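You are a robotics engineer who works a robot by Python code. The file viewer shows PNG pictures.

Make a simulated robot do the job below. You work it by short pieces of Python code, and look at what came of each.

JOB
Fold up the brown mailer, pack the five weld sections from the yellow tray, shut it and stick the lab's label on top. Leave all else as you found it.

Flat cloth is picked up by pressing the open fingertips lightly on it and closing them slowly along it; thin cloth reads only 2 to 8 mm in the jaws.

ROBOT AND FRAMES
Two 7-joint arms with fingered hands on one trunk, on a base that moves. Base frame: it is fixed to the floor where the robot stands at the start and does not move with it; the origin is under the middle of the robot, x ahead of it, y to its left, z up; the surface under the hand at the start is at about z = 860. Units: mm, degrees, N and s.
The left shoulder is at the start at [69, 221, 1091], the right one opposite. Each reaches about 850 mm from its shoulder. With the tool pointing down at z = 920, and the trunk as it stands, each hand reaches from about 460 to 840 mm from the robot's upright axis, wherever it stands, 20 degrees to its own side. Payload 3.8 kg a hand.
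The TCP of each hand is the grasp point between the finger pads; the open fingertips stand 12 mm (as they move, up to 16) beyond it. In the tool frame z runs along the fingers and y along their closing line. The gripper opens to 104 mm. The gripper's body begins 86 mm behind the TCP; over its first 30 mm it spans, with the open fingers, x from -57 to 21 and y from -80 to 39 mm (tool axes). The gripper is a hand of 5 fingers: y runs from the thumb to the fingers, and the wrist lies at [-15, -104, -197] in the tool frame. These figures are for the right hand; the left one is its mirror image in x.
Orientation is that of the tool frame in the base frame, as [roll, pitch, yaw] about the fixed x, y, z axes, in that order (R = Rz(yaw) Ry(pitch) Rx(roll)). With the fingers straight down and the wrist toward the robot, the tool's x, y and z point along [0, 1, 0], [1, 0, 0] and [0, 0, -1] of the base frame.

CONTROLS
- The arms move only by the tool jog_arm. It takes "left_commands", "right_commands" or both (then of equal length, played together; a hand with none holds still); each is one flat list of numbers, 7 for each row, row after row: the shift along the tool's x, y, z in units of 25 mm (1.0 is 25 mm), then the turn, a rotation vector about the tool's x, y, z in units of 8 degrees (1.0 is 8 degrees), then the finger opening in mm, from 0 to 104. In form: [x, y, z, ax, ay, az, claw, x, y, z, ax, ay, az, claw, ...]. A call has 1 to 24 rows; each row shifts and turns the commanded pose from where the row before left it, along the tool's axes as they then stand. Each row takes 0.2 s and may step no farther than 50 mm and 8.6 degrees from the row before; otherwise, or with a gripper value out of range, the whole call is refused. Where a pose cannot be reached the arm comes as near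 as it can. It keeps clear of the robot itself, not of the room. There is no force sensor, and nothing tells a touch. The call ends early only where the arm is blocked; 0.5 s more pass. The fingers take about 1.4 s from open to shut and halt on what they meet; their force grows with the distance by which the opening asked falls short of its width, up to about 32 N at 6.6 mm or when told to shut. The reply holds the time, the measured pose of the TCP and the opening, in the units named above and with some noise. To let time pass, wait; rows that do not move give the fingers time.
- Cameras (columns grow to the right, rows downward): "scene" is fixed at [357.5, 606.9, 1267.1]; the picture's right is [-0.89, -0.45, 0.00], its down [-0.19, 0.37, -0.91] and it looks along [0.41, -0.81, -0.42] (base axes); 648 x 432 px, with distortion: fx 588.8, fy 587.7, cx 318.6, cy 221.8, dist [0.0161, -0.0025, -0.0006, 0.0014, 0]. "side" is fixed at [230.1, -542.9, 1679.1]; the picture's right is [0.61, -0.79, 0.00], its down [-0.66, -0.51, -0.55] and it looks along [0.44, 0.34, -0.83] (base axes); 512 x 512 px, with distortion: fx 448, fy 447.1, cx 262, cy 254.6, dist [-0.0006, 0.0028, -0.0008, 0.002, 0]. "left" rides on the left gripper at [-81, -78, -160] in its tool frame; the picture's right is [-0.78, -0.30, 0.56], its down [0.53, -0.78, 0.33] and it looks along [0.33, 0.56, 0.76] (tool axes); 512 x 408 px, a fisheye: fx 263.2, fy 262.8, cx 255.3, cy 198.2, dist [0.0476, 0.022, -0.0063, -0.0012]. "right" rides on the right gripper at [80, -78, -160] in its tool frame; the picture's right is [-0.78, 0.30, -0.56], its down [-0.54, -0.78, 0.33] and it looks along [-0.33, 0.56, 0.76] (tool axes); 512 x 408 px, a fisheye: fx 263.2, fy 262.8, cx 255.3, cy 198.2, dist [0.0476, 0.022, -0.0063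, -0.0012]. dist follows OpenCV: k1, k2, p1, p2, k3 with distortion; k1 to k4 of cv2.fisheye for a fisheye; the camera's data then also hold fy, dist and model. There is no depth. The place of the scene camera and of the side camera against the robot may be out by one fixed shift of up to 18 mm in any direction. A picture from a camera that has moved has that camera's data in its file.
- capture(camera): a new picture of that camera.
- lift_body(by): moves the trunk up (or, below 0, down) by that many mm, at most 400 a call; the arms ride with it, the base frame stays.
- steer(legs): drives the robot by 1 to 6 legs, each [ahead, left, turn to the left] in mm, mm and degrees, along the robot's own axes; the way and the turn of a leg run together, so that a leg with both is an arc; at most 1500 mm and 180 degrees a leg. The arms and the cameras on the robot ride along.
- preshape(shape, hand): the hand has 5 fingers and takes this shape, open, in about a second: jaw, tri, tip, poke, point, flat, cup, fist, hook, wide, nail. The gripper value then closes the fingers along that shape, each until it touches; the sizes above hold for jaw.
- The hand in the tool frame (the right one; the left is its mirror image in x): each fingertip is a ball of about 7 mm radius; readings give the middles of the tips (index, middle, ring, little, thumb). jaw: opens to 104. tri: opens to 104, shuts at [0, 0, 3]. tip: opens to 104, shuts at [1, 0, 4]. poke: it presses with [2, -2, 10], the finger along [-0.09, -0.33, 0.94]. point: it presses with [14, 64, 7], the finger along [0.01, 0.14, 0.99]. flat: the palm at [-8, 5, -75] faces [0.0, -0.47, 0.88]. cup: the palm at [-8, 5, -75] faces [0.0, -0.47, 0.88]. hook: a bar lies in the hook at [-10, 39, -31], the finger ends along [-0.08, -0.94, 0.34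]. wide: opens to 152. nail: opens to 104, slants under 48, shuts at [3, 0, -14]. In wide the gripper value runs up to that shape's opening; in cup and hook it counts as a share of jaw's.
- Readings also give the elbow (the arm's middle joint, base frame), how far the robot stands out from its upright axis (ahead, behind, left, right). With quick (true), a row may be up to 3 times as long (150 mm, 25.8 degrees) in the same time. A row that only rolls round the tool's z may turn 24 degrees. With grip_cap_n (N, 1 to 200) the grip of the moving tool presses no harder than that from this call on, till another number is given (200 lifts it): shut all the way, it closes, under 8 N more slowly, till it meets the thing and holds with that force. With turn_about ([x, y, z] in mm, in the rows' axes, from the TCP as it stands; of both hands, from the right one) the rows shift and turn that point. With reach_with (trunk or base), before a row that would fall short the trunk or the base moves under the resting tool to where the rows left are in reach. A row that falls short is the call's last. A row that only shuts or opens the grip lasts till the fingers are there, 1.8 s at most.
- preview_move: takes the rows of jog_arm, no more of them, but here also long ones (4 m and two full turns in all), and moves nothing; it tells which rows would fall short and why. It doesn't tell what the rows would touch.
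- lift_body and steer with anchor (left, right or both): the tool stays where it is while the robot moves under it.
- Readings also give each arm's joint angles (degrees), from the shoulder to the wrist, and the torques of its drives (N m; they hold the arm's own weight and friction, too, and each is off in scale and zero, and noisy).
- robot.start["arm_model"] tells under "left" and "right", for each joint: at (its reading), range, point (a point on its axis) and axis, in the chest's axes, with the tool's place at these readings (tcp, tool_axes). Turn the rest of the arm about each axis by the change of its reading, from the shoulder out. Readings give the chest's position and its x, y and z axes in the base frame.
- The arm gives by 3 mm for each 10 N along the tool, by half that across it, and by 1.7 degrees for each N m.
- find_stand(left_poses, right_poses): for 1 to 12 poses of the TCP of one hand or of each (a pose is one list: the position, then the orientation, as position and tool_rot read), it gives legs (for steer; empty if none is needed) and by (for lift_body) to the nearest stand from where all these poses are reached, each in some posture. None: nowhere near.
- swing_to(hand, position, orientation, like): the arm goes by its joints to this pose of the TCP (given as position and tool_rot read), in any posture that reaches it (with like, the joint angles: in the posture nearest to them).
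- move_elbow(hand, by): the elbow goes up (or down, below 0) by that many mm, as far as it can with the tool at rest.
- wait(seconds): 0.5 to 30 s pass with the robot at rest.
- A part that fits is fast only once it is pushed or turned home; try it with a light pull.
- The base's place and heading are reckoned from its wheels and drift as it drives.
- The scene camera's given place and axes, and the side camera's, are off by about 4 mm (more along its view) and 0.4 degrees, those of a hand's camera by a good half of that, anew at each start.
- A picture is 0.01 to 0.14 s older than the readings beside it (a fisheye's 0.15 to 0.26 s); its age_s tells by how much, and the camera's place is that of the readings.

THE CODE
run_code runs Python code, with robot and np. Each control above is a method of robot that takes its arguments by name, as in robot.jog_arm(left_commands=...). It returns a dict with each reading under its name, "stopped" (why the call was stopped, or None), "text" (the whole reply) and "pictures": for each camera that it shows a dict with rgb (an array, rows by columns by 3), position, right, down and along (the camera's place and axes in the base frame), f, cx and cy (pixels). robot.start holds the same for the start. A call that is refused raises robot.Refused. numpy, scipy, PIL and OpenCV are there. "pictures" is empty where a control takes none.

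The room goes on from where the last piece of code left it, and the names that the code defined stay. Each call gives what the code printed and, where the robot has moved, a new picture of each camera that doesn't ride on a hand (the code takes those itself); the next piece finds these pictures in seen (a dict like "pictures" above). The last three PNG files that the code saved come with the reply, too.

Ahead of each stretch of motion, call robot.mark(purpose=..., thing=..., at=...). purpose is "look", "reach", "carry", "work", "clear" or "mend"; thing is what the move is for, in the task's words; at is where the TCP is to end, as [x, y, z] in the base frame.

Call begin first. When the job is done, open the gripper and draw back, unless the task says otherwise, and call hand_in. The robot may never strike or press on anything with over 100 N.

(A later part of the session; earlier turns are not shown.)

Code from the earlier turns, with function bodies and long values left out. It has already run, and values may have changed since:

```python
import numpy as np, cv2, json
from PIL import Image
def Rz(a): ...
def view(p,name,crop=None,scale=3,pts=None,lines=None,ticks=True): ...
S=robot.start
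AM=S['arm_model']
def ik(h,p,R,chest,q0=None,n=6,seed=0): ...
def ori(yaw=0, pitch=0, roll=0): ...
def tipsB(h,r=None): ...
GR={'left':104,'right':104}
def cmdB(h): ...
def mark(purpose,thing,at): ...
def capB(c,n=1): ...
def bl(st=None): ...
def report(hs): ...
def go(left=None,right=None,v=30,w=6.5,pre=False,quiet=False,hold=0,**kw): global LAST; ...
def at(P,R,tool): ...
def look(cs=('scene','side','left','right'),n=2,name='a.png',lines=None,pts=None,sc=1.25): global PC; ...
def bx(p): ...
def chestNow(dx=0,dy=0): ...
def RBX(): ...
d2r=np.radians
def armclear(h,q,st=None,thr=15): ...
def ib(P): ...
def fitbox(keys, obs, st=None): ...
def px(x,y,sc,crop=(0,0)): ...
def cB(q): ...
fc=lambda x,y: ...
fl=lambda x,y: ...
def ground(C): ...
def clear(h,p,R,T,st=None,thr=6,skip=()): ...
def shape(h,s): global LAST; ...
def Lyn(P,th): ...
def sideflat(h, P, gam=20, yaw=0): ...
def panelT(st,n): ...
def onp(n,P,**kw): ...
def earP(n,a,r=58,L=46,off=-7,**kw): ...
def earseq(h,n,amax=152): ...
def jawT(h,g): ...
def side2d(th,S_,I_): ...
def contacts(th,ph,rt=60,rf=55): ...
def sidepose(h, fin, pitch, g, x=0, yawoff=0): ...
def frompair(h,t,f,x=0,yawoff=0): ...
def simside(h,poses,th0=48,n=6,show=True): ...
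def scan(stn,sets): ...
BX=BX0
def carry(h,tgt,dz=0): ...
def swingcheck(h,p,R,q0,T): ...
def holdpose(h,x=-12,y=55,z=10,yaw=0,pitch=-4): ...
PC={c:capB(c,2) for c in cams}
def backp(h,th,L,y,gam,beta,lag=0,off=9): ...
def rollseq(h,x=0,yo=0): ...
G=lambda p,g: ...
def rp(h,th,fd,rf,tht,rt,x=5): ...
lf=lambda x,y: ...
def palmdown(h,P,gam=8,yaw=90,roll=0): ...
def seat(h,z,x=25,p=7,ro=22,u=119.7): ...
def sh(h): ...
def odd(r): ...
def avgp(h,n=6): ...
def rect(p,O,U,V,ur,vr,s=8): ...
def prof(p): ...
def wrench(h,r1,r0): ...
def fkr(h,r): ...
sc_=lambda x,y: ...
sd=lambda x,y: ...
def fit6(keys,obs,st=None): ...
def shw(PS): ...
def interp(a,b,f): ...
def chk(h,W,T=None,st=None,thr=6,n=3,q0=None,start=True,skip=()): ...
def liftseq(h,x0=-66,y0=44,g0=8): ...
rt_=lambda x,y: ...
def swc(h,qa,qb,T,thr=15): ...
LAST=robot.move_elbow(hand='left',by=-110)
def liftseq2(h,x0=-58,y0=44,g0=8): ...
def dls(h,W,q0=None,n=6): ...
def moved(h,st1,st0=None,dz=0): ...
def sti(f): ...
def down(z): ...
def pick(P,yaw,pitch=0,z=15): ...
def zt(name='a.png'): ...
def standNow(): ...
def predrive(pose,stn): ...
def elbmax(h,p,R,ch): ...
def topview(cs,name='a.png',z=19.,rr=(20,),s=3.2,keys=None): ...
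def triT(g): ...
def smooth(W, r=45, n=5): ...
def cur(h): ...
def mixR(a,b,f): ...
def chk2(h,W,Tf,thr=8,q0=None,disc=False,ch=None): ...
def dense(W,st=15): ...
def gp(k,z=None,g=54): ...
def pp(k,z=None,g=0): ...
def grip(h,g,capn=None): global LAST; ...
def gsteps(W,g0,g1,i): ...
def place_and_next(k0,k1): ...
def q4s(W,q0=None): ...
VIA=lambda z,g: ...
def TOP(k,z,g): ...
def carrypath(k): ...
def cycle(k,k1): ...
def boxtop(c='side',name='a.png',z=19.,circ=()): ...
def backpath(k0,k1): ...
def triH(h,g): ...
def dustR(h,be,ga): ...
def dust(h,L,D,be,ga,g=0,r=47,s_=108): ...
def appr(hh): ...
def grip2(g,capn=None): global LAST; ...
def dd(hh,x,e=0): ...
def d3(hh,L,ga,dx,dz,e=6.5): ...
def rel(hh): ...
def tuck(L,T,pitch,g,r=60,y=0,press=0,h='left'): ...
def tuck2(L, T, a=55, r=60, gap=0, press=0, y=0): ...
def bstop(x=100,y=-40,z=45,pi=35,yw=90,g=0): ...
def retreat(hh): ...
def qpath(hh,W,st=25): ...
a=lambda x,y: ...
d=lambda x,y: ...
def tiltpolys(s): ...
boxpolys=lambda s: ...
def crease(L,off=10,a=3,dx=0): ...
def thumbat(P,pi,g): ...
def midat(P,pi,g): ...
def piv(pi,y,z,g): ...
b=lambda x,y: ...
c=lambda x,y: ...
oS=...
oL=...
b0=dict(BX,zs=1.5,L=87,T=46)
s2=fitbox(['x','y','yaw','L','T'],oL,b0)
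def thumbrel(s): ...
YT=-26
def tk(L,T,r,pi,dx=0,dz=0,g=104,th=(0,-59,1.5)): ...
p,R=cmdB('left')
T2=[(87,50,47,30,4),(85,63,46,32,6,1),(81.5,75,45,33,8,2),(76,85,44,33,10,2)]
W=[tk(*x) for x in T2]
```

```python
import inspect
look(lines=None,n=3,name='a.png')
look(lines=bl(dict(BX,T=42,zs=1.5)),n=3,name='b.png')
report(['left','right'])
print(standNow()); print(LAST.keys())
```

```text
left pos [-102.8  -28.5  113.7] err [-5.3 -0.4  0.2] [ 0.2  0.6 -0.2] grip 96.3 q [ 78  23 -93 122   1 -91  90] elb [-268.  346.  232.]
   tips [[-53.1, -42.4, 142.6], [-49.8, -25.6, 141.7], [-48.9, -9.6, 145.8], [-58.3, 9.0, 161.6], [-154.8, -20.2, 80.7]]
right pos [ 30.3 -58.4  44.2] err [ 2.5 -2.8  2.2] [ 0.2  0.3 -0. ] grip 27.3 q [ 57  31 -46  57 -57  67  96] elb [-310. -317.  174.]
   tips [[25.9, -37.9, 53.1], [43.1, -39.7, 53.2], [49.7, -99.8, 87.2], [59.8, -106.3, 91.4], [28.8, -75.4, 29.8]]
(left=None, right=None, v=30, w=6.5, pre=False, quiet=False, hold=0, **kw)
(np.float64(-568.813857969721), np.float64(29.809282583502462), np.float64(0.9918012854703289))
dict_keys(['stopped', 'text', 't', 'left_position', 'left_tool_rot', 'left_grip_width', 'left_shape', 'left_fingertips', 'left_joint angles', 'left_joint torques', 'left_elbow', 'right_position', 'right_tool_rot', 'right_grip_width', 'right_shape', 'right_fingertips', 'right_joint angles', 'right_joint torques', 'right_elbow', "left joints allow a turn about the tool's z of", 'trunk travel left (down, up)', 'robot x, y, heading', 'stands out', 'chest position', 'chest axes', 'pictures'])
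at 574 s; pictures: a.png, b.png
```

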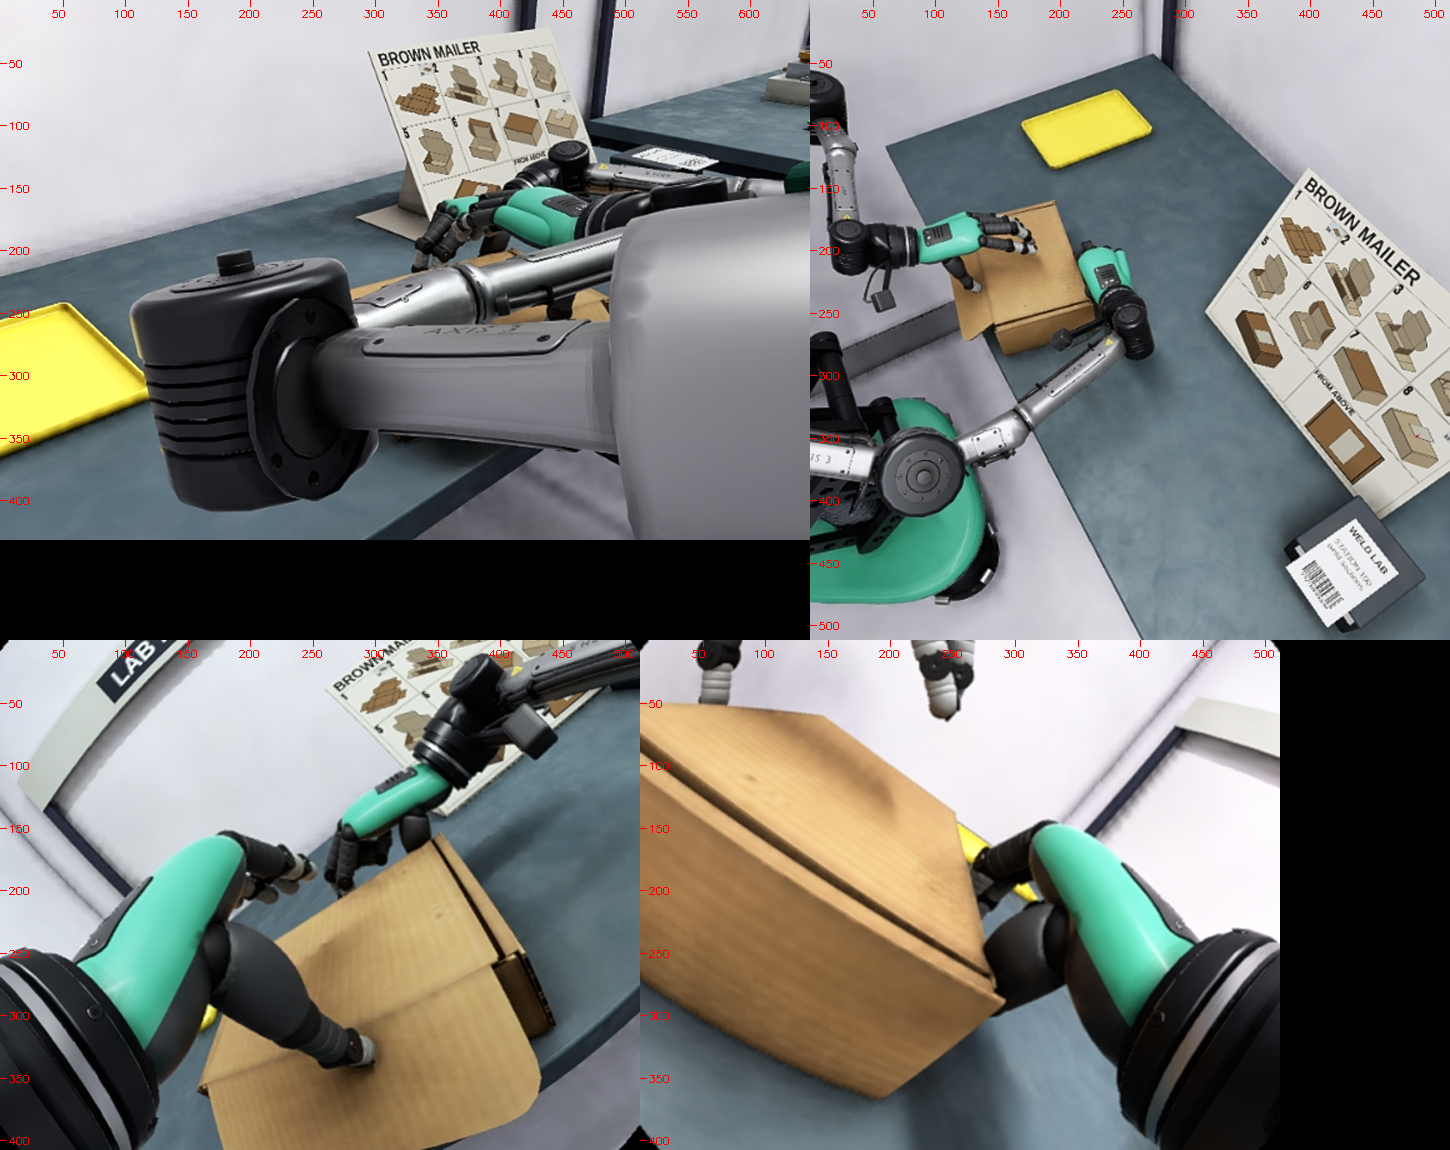

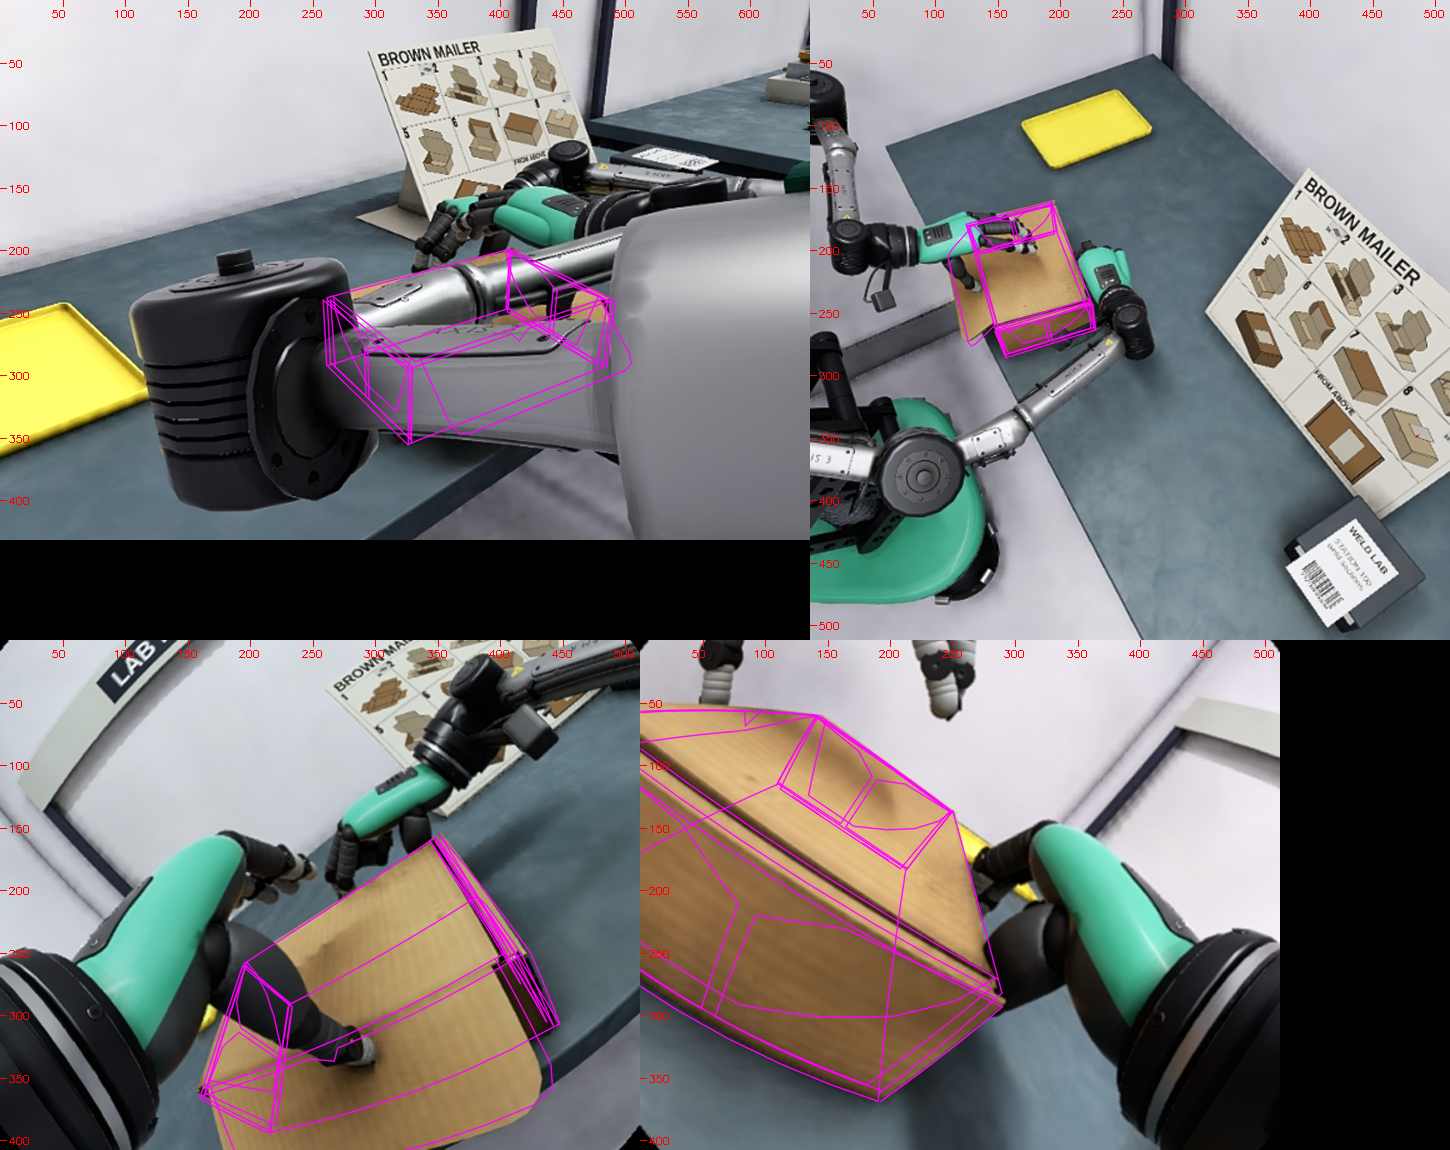

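```python
st=dict(BX,T=36,L=88.5,zs=1.5)
a=view(G(PC['left'],.7),None,(300,130,470,400),4)
b=view(G(PC['right'],.7),None,(100,40,330,390),3.09)
c=view(G(PC['side'],.7),None,(100,150,250,300),6)
H=max(a.shape[0],b.shape[0])
Image.fromarray(np.concatenate([np.pad(x,((0,H-x.shape[0]),(0,0),(0,0))) for x in (a,b)],1)).save('a.png')
Image.fromarray(c).save('b.png')
print(LAST['left_fingertips'])
P=boxpolys(st)
for n in ('Or','T','L','B','F'): print(n,[ib(p).round(1).tolist() for p in P[n]])
```

```text
[[-6.6, 58.7, 3.0], [10.5, 59.0, 4.3], [26.5, 60.0, 0.1], [43.6, 58.3, -19.7], [0.8, -62.1, -0.3]]
Or [[-79.5, -123.0, 1.5], [-79.5, -123.0, 78.5], [79.5, -123.0, 78.5], [79.5, -123.0, 1.5]]
T [[-73.9, -107.0, 84.5], [-121.7, -107.0, 51.6], [-130.8, -103.0, 45.4], [-134.1, -92.0, 43.1], [-134.1, 92.0, 43.1], [-130.8, 103.0, 45.4], [-121.7, 107.0, 51.6], [-73.9, 107.0, 84.5]]
L [[78.5, -112.5, 80.5], [-73.9, -112.5, 84.5], [-73.9, 112.5, 84.5], [78.5, 112.5, 80.5]]
B [[78.5, -119.0, 1.5], [78.5, -119.0, 80.5], [78.5, 119.0, 80.5], [78.5, 119.0, 1.5]]
F [[-78.5, -119.0, 1.5], [-78.5, -119.0, 79.5], [-78.5, -10.0, 79.5], [-78.5, 0.0, 69.5], [-78.5, 10.0, 79.5], [-78.5, 119.0, 79.5], [-78.5, 119.0, 1.5]]
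at 574 s; pictures: a.png, b.png
```

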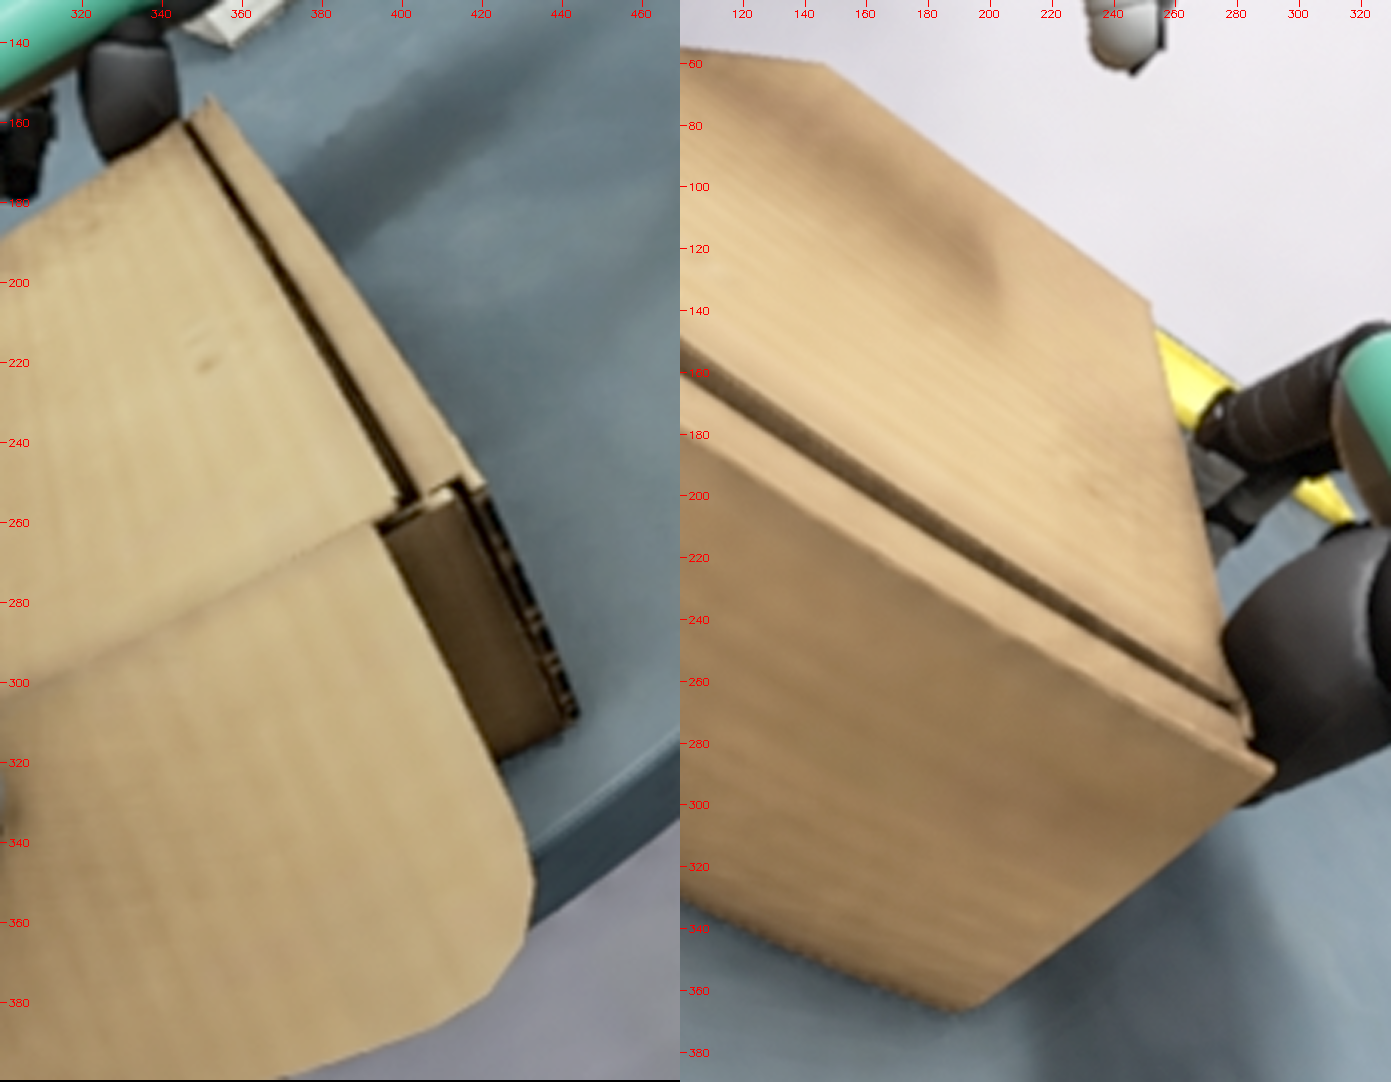

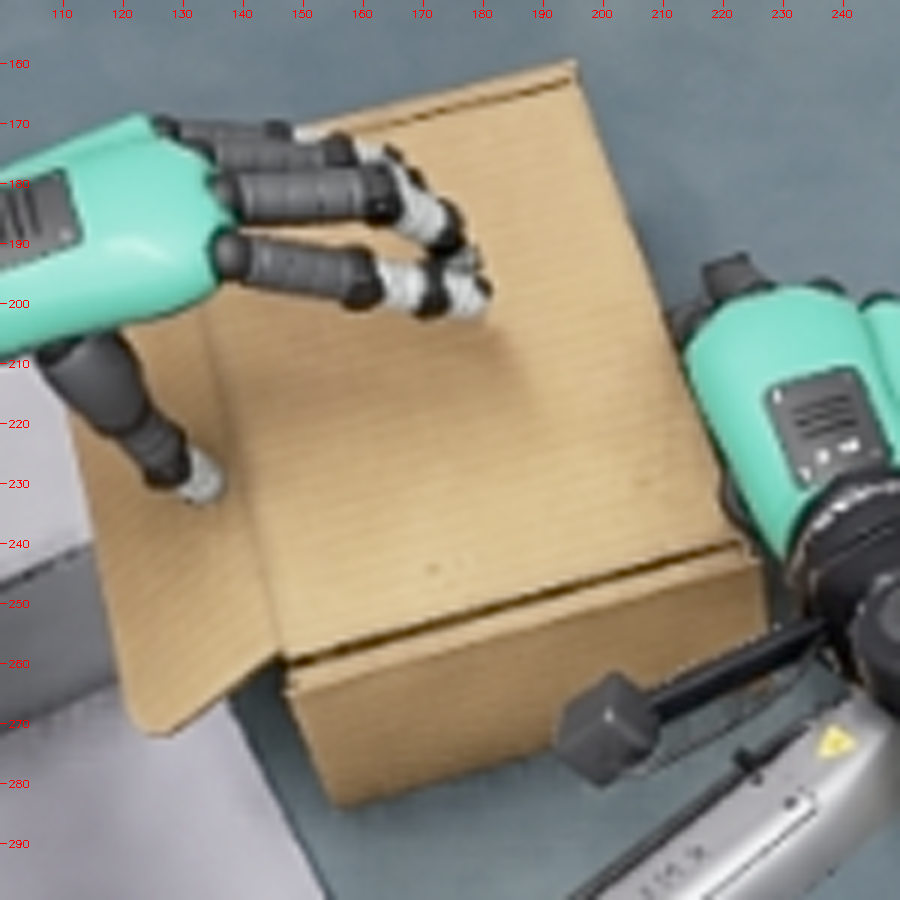

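```python
l=lambda x,y:px(x,y,4,(300,130)); r_=lambda x,y:px(x-680,y,3.09,(100,40)); s_=lambda x,y:px(x,y,6,(100,150))
obsL=[('left',l(211,96),'Or',2),('left',l(484,484),'Or',1),('left',l(578,718),'Or',0),('left',l(373,521),'T',0),('left',l(488,992),'T',3),('left',l(534,880),'T',(1,2)),('left',l(300,1073),'T',(3,4)),('left',l(5,692),'L',(1,2))]
obsS=[('side',s_(572,62),'Ol',2),('side',s_(290,692),'Or',1),('side',s_(340,805),'Or',0),('side',s_(760,565),'Or',2),('side',s_(275,652),'T',0),('side',s_(100,560),'T',(3,4))]
obsR=[('right',r_(1274,770),'Or',2),('right',r_(962,1012),'Or',3),('right',r_(1149,303),'Ol',2),('right',r_(825,64),'Ol',1)]
s0=dict(BX,zs=1.5,T=36,L=88.5)
sL=fitbox(['x','y','yaw','T','L'],obsL,s0);sS=fitbox(['x','y','yaw','T'],obsS,s0);sR=fitbox(['x','y','yaw'],obsR,s0)
sA=fitbox(['x','y','yaw','T','L'],obsL+obsS+obsR,s0)
for s in (sL,sA): thumbrel(s)
```

```text
{'x': -57.9, 'y': -7.2, 'yaw': -9.8, 'T': 32.8, 'L': 90.8} res [ 0.8  1.2 -1.4  0.8 -0.  -0.4  0.  -1.3 -0.9  1.6  2.3 -2.1  1.3]
{'x': -60.8, 'y': -6.2, 'yaw': -9.3, 'T': 36.5} res [-0.1  1.  -0.6  0.4 -1.1  1.1 -0.9 -0.3  2.5 -1.8 -0. ]
{'x': -59.6, 'y': -4.1, 'yaw': -8.8} res [-2.3  1.2  2.  -1.   0.3  0.9 -1.7  1.8]
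{'x': -60.1, 'y': -5.0, 'yaw': -8.9, 'T': 34.7, 'L': 90.2} res [-1.5  2.9 -1.8  1.6 -0.4  0.2 -1.3 -1.7 -0.2  1.3  2.5 -1.4  1.7 -0.5
  0.5  0.1 -0.1 -0.4  0.6 -0.5 -1.2  3.6 -1.  -0.6 -2.5  2.7  1.2  0.4
  0.2  1.  -2.2  1.7]
thumb [-93.2 -29.3  80.7] r 14.8 off 12.6
thumb [-91.2 -29.6  80.7] r 13.7 off 10.4
at 574 s; pictures: none, as the robot has not moved
```

```python
BX.update(x=-59.5,y=-5.5,yaw=-9.1,T=34,L=89)
YT=-23
def tq(psi,phi,r,pi,off=9,g=104,th=(0,-60,1.5)):
    L=90-phi;T=psi+phi;R=RBX()@ori(0,pi);P=onp('T',(310+r,YT,1.5-off),L=L,T=T);return at(bx(P),R,th),R,g
def wallphi(psi):
    from scipy.optimize import brentq
    f=lambda ph:(78.5-152.5*np.cos(d2r(ph))+80)*np.tan(d2r(psi))+1.5/np.cos(d2r(psi))-(.5+152.5*np.sin(d2r(ph)))
    return brentq(f,0,17)
PL=[(34,2,25,33,10),(35,2,45,33,10),(37,2.1,58,33,9.5),(43,wallphi(43),61,33,9),(50,wallphi(50),60.5,33,8.5),(57,wallphi(57),59.5,33,8),(63,wallphi(63),58.5,33,7.5),(67,wallphi(67),58,33,7.5),(70,wallphi(70),57.5,32,7.5),(71.8,15,57,30,7.5),(72,21,56.5,27,8),(71,26,56,24,9),(71,30,55.5,22,9),(76,31,55,20,9),(80,26,53,14,9)]
q=np.array(LAST['left_joint angles'])
for s in PL:
    w=tq(*s);st=dict(BX,L=90-s[1],T=s[0]+s[1]);e,q=ik('left',w[0],w[1],chestNow(),q,n=1)
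    print(np.round(s,1),'thumb',ib(w[0]+w[1]@[0,-60,1.5]).round(1),round(e),q.round().astype(int),clear('left',w[0],w[1],jawT('left',104),st,12),armclear('left',q,st))
print(ib(tipsB('right')).round(1))
```

```text
[34  2 25 33 10] thumb [-100.2  -23.    80.1] 0 [ 78  25 -94 125   0 -91  91] thumb3/T:-0 thumb3/F:11 
[35  2 45 33 10] thumb [-116.5  -23.    68.2] 0 [ 77  25 -97 127  -3 -93  92] thumb3/T:-0 
[37.   2.1 58.  33.   9.5] thumb [-125.9  -23.    58.8] 0 [ 76  25 -98 128  -5 -94  93] thumb3/T:-1 
[43.   2.7 61.  33.   9. ] thumb [-124.6  -23.    52.8] 0 [ 75  25 -99 127  -5 -93  93] thumb3/T:-1 
[50.   3.5 60.5 33.   8.5] thumb [-119.1  -23.    48.9] 0 [ 75  25 -99 126  -6 -92  94] thumb3/T:-2 
[57.   4.6 59.5 33.   8. ] thumb [-112.6  -23.    47.2] 0 [ 75  25 -99 125  -5 -91  94] thumb3/T:-3 
[63.   6.1 58.5 33.   7.5] thumb [-106.4  -23.    48.1] 0 [ 75  25 -98 124  -5 -90  93] thumb3/T:-3 
[67.   7.9 58.  33.   7.5] thumb [-102.1  -23.    50.9] 0 [ 76  25 -98 123  -4 -90  93] thumb3/T:-3 
[70.  10.2 57.5 32.   7.5] thumb [-98.3 -23.   56. ] 0 [ 76  25 -97 123  -2 -89  92] thumb3/T:-3 thumb3/F:9 thumb2/T:11 
[71.8 15.  57.  30.   7.5] thumb [-93.7 -23.   68.2] 0 [ 78  25 -94 123   3 -89  90] thumb3/T:-3 thumb3/F:4 thumb2/T:10 
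[72.  21.  56.5 27.   8. ] thumb [-88.9 -23.   83.9] 0 [ 79  24 -91 122   9 -88  87] thumb3/T:-3 thumb3/F:1 thumb2/T:9 
[71 26 56 24  9] thumb [-85.3 -23.   97.3] 0 [ 80  24 -88 120  15 -88  85] thumb3/T:-2 thumb2/T:9 thumb3/F:9 
[71.  30.  55.5 22.   9. ] thumb [-80.1 -23.  107.2] 0 [ 81  23 -86 119  19 -88  83] thumb3/T:-2 thumb2/T:8 
[76 31 55 20  9] thumb [-74.3 -23.  107.9] 0 [ 82  23 -85 116  21 -87  81] thumb3/T:-2 thumb2/T:6 thumb1/T:11 thumb1/L:11 
[80 26 53 14  9] thumb [-76.6 -23.   96.7] 0 [ 81  22 -84 113  27 -86  79] thumb3/T:-2 thumb1/T:1 thumb1/L:1 thumb2/T:1 thumb2/L:3 thumb3/F:8 
[[ 89.5 -18.5  53.1]
 [106.7 -17.6  53.2]
 [122.7 -75.9  87.2]
 [133.8 -80.7  91.4]
 [ 98.2 -55.1  29.8]]
at 574 s; pictures: none, as the robot has not moved
```

```python
print(AM['left']['range'])
def tg(psi,phi,r,pi,off=9,g=66,th=None):
    L=90-phi;T=psi+phi;R=RBX()@ori(0,pi);P=onp('T',(310+r,YT,1.5-off),L=L,T=T);return at(bx(P),R,jawT('left',g)[4] if th is None else th),R,g
def fgap(w,phi,T=None):
    T=jawT('left',w[2]) if T is None else T
    M=np.linalg.inv(panelT(dict(BX,L=90-phi),'L'));o=[]
    for t in T[:3]:
        u=M@np.r_[ib(w[0]+w[1]@t),1];o.append((round(u[0]-157.5),round(1.5-u[2]-8.5,1)))
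    return o
for g in (60,72):
  print('g',g,jawT('left',g).round(1).tolist())
  q=np.array(LAST['left_joint angles'])
  for s in [(35,2,45,38,10),(43,2.7,60,45,9),(57,4.6,59.5,52,8),(67,7.9,58,54,7.5),(71.8,15,57,48,7.5),(72,21,56.5,42,8),(71,30,55.5,38,9),(76,31,55,34,9),(76,31,55,28,9),(76,31,55,24,9),(82,24,54,22,9)]:
    w=tg(*s,g=g);st=dict(BX,L=90-s[1],T=s[0]+s[1]);e,q=ik('left',w[0],w[1],chestNow(),q,n=1)
    print(np.round(s,1),round(e),q.round().astype(int),fgap(w,s[1])[1],clear('left',w[0],w[1],jawT('left',g),st,9),armclear('left',q,st))
```

```text
[[-66.0, 170.0], [-23.0, 147.0], [-147.0, 147.0], [2.0, 144.0], [-164.0, 164.0], [-115.0, 115.0], [-172.0, 172.0]]
g 60 [[-6.0, 36.6, 6.5], [11.0, 37.0, 6.9], [27.6, 38.0, 2.9], [42.3, 37.1, -13.1], [-0.0, -37.1, 2.4]]
[35  2 45 38 10] 0 [  72   25 -100  130  -14  -96   93] (135, np.float64(16.6)) thumb3/T:0 
[43.   2.7 60.  45.   9. ] 0 [  70   25 -107  129  -27  -98   96] (148, np.float64(6.7)) thumb3/T:-1 middle3/L:7 index3/L:7 index3/T:7 middle3/T:7 
[57.   4.6 59.5 52.   8. ] 0 [  70   23 -111  125  -36  -99  100] (143, np.float64(2.4)) thumb3/T:-1 index3/L:2 middle3/L:2 index3/T:5 ring3/L:5 middle3/T:6 ring3/T:7 
[67.   7.9 58.  54.   7.5] 0 [  70   23 -111  123  -37  -98  101] (136, np.float64(0.7)) thumb3/T:-2 index3/L:1 middle3/L:1 ring3/L:4 
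[71.8 15.  57.  48.   7.5] 0 [  72   24 -105  126  -26  -95   97] (126, np.float64(-1.0)) thumb3/T:-2 index3/L:-1 middle3/L:-1 ring3/L:2 thumb3/F:6 little3/L:8 
[72.  21.  56.5 42.   8. ] 0 [ 74  25 -99 127 -16 -94  93] (120, np.float64(-1.3)) thumb3/T:-2 index3/L:-1 middle3/L:-1 ring3/L:1 thumb3/F:2 little3/L:8 
[71.  30.  55.5 38.   9. ] 0 [ 76  25 -94 127  -6 -93  90] (119, np.float64(2.4)) thumb3/T:-1 index3/L:2 middle3/L:2 ring3/L:5 
[76 31 55 34  9] 0 [ 77  25 -91 125   0 -91  88] (110, np.float64(1.6)) thumb3/T:-1 index3/L:1 middle3/L:2 ring3/L:4 
[76 31 55 28  9] 0 [ 77  24 -88 124   8 -90  85] (103, np.float64(-2.5)) index3/L:-3 middle3/L:-2 thumb3/T:-1 ring3/L:0 little3/L:8 
[76 31 55 24  9] 0 [ 78  24 -86 122  13 -90  83] (99, np.float64(-5.6)) index3/L:-6 middle3/L:-6 ring3/L:-2 thumb3/T:-1 little3/L:6 
[82 24 54 22  9] 0 [ 76  24 -87 121  13 -89  83] (92, np.float64(-12.7)) ring3/L:-8 index3/L:-7 middle3/L:-6 thumb3/T:-1 little3/L:1 thumb3/F:1 index2/L:5 middle2/L:6 ring2/L:9 
g 72 [[-6.0, 42.5, 5.9], [11.0, 43.0, 6.5], [27.7, 44.0, 2.5], [42.3, 42.5, -14.4], [-0.0, -43.0, 2.3]]
[35  2 45 38 10] 0 [  74   25 -101  129  -13  -96   94] (126, np.float64(24.5)) thumb3/T:0 
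[43.   2.7 60.  45.   9. ] 0 [  71   24 -107  129  -25  -98   97] (140, np.float64(15.6)) thumb3/T:-1 
[57.   4.6 59.5 52.   8. ] 0 [  71   23 -111  125  -34  -99  100] (137, np.float64(12.4)) thumb3/T:-1 
[67.   7.9 58.  54.   7.5] 0 [  72   23 -111  123  -35  -98  101] (131, np.float64(11.3)) thumb3/T:-2 
[71.8 15.  57.  48.   7.5] 0 [  74   24 -105  126  -25  -95   97] (120, np.float64(9.7)) thumb3/T:-2 thumb3/F:6 
[72.  21.  56.5 42.   8. ] 0 [  76   25 -100  127  -14  -93   94] (115, np.float64(9.4)) thumb3/T:-2 thumb3/F:2 
[71.  30.  55.5 38.   9. ] 0 [ 78  25 -94 127  -5 -92  90] (115, np.float64(13.4)) thumb3/T:-1 
[76 31 55 34  9] 0 [ 78  25 -91 125   1 -91  88] (105, np.float64(12.4)) thumb3/T:-1 
[76 31 55 28  9] 0 [ 79  24 -88 123   9 -90  85] (97, np.float64(7.8)) thumb3/T:-1 index3/L:8 middle3/L:8 
[76 31 55 24  9] 0 [ 79  24 -86 121  14 -89  83] (92, np.float64(4.3)) thumb3/T:-1 index3/L:4 middle3/L:4 ring3/L:7 
[82 24 54 22  9] 0 [ 78  24 -87 120  14 -88  84] (84, np.float64(-3.9)) middle3/L:-4 index3/L:-4 thumb3/T:-1 ring3/L:-0 thumb3/F:1
at 574 s; pictures: none, as the robot has not moved
```

```python
W=[tq(34,2,22,33,10),tq(34.5,2,40,35,10),tq(36,2,55,37,9.5)]
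mark('mend','tuck flap of the mailer lid: move the thumb out to its tip',W[-1][0])
go(left=W,v=18)
st=dict(BX,T=37,L=88,zs=1.5);look(('left','side'),lines=None);thumbrel(st);print(LAST['left_fingertips'])
```

```text
left pos [-141.   -15.6   99.6] err [-1.9  0.5  1.1] [-0.4  0.2 -0.1] grip 93.2 q [  75   25 -100  129  -10  -95   94] elb [-280.  353.  219.]
   tips [[-93.9, -29.6, 132.5], [-90.2, -12.9, 131.5], [-89.3, 3.2, 135.4], [-99.6, 22.3, 150.1], [-182.9, -10.0, 64.9]]
thumb [-121.1  -24.    64.9] r 50.7 off 9.9
[[-6.6, 58.7, 3.0], [10.5, 59.0, 4.3], [26.5, 60.0, 0.1], [43.6, 58.3, -19.7], [-1.0, -54.6, 2.4]]
at 575 s; pictures: scene, side, a.png
```

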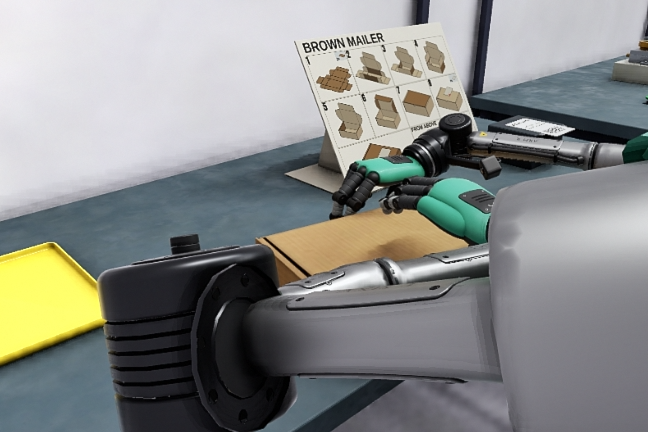

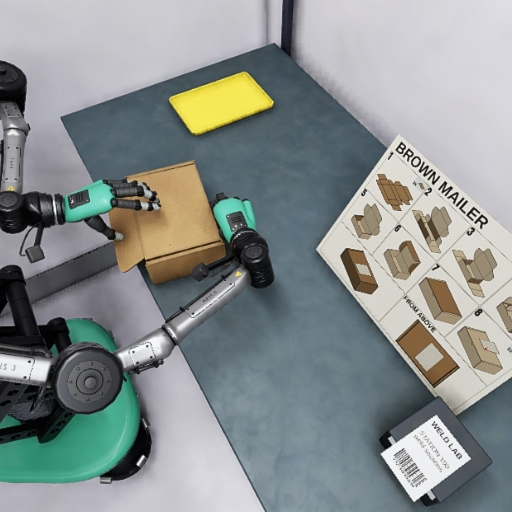

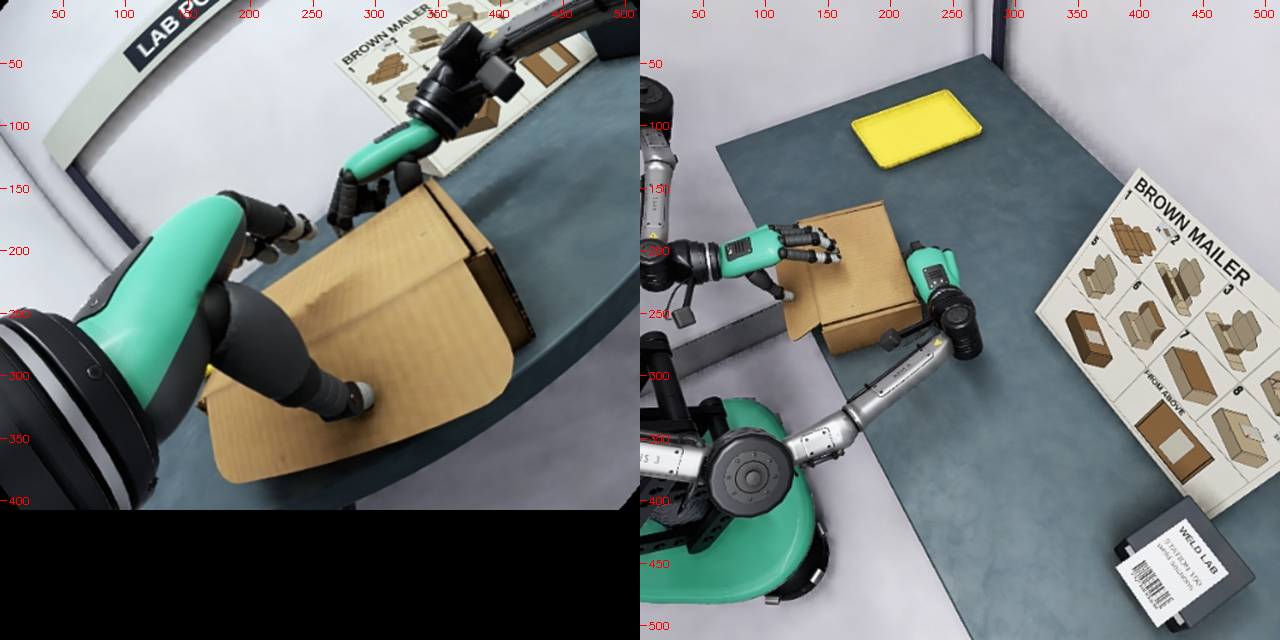

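```python
print(S['left_fingertips'],S['left_grip_width'])
GR['left']=76
W=[tg(37,2.1,53,40,9.5,76),tg(42,2.6,55,43,9,76)]
mark('work','tuck flap of the mailer lid: fold it in',tg(71,30,55,36,9,76)[0])
go(left=W,v=10,hold=1)
st=dict(BX,T=44.6,L=87.4,zs=1.5);look(('left','side'),lines=bl(st));thumbrel(st);print(LAST['left_fingertips'])
```

```text
[[-6.0, 58.2, 3.1], [11.0, 59.1, 3.9], [28.1, 60.3, 0.0], [42.2, 56.7, -19.1], [0.2, -58.7, 2.1]] 103.7
left pos [-154.6  -13.6   89.5] err [-3.2  0.5 -0.1] [-0.   0.5 -0. ] grip 75.2 q [  73   25 -105  129  -21  -98   97] elb [-284.  351.  211.]
   tips [[-121.2, -25.2, 115.5], [-118.2, -7.9, 117.0], [-116.9, 8.1, 120.6], [-122.6, 24.5, 131.7], [-184.0, -9.4, 57.9]]
thumb [-122.3  -23.6   57.9] r 55.8 off 10.5
[[-6.2, 43.2, 4.4], [11.3, 44.4, 3.4], [27.3, 46.0, -0.1], [42.6, 47.4, -13.9], [-0.5, -43.2, 3.3]]
at 576 s; pictures: scene, side, a.png
```

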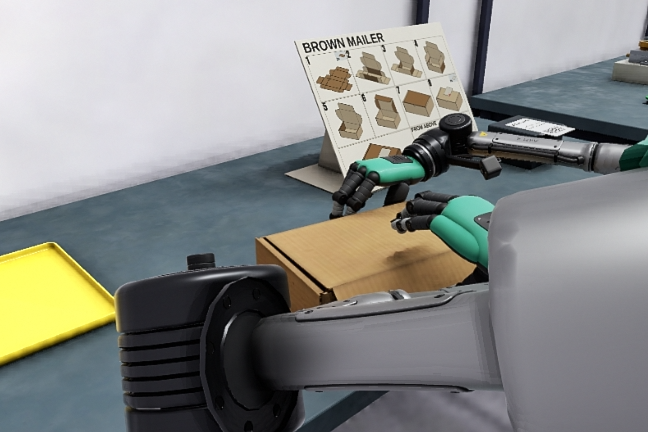

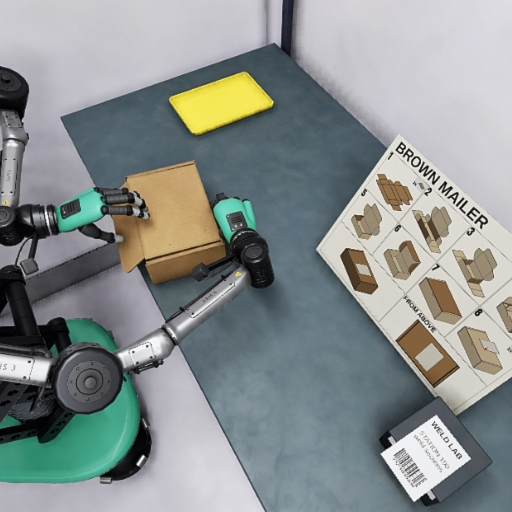

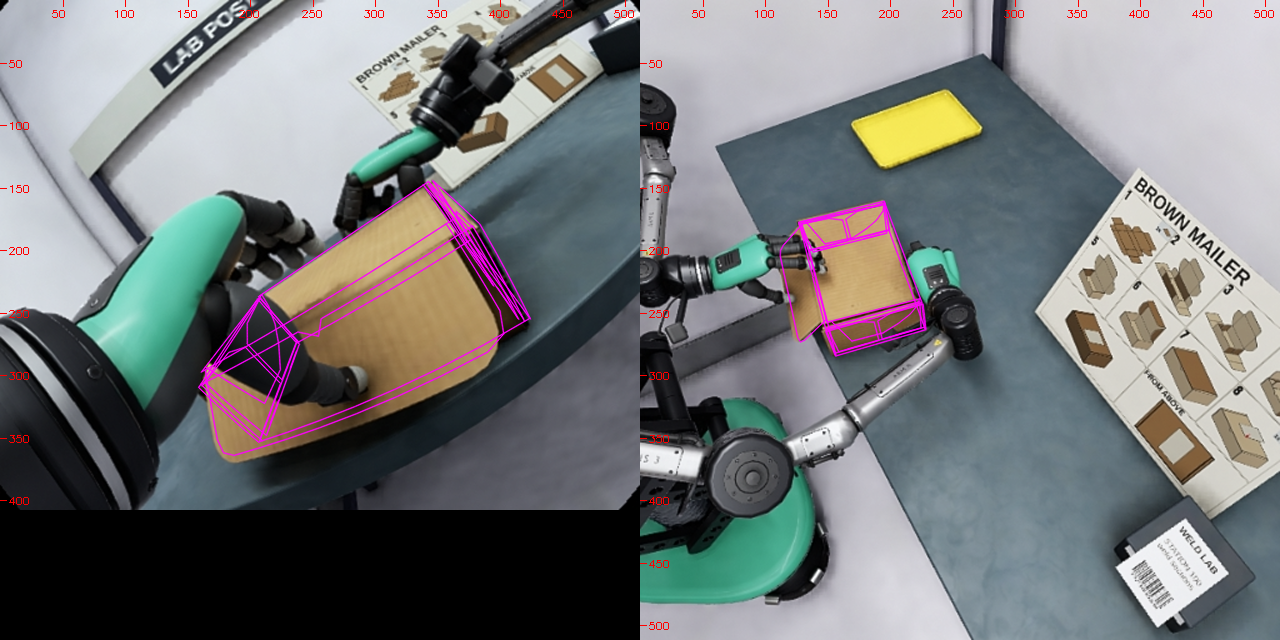

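```python
TH=np.array([-0.5,-43.5,3.2]);DX=np.array([2.5,0,0])
def tv(psi,phi,r,pi,off=9,d=(0,0,0)):
    p,R,g=tg(psi,phi,r,pi,off,76,TH);return p+RBX()@(DX+np.array(d)),R,g
W=[tv(50,3.5,56,45,9),tv(57,4.6,55.5,47,8.7),tv(63,6.1,55,48,8.3),tv(67,7.9,54.5,48,8),tv(70,10.2,54,47,8),tv(71.5,14,54,45,8)]
go(left=W,v=8)
st=dict(BX,T=85,L=76,zs=1.5);look(('left','side','right','scene'),lines=bl(st));thumbrel(st);print(LAST['left_fingertips'])
```

```text
left pos [-130.7  -17.2  100.6] err [-5.2  0.5 -1.1] [ 0.2  0.9 -0.1] grip 77.2 q [  75   25 -104  127  -19  -94   97] elb [-280.  353.  216.]
   tips [[-96.8, -28.9, 129.1], [-95.1, -11.6, 129.1], [-93.8, 4.4, 132.7], [-99.8, 20.9, 143.6], [-164.8, -10.5, 64.4]]
thumb [-103.2  -21.6   64.4] r 61.1 off 14.6
[[-6.1, 45.2, 4.1], [11.3, 44.4, 3.4], [27.3, 46.0, -0.1], [42.6, 47.4, -13.9], [1.1, -50.2, 1.8]]
at 578 s; pictures: scene, side, a.png
```

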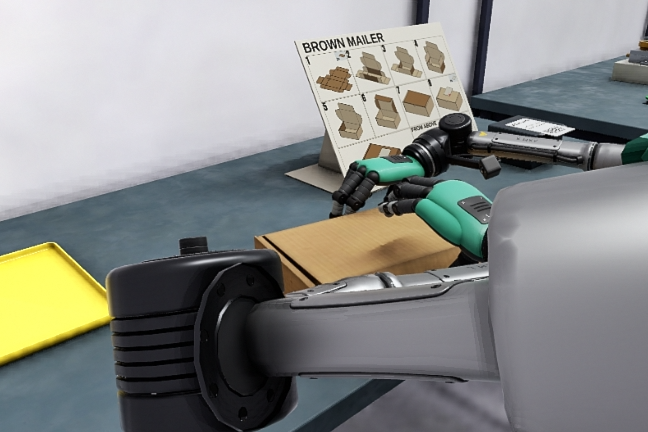

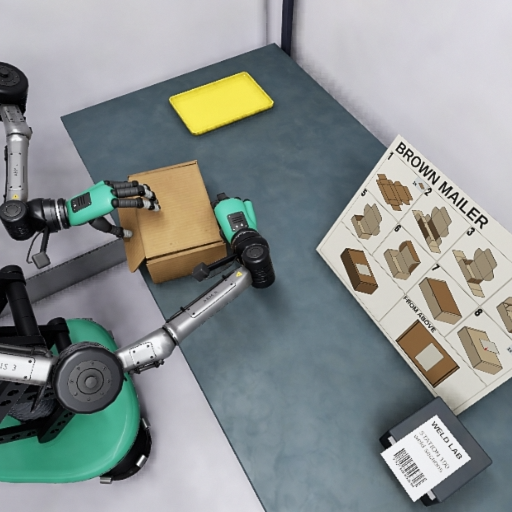

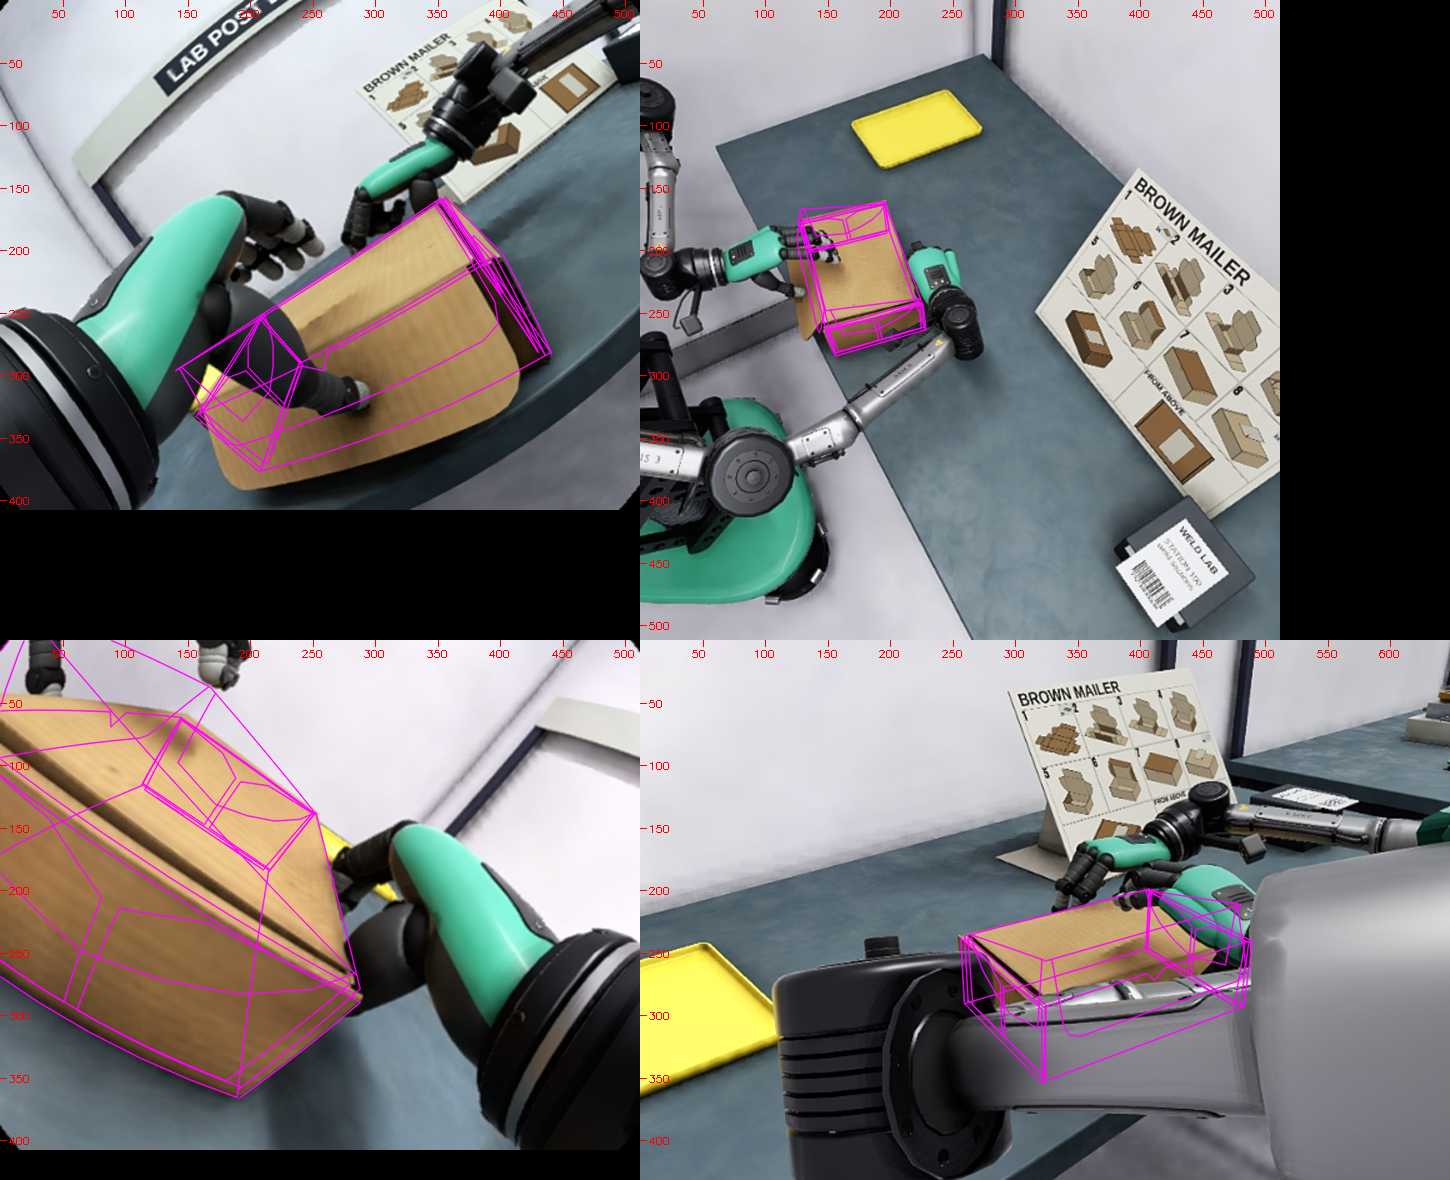

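```python
a=view(G(PC['left'],.7),None,(320,130,470,400),4)
b=view(G(PC['side'],.7),None,(100,150,250,300),6)
H=max(a.shape[0],b.shape[0])
Image.fromarray(np.concatenate([np.pad(x,((0,H-x.shape[0]),(0,0),(0,0))) for x in (a,b)],1)).save('a.png')
view(G(PC['left'],.7),'b.png',(140,250,330,400),6)
print(LAST['left_joint torques'],LAST['right_joint torques']);report(['right'])
```

```text
[12.66, 0.62, 8.35, 0.05, -1.59, -0.6, 0.06] [16.39, 0.37, 4.13, 5.93, 1.17, 1.49, -0.03]
right pos [ 29.2 -57.1  42.1] err [ 1.5 -1.6  0.1] [ 0.1  0.4 -0.1] grip 26.8 q [ 57  31 -46  57 -57  67  96] elb [-306. -320.  172.]
   tips [[25.4, -36.4, 51.4], [42.0, -38.4, 51.0], [48.6, -98.5, 85.1], [58.8, -104.9, 89.4], [27.7, -73.8, 27.4]]
at 578 s; pictures: a.png, b.png
```

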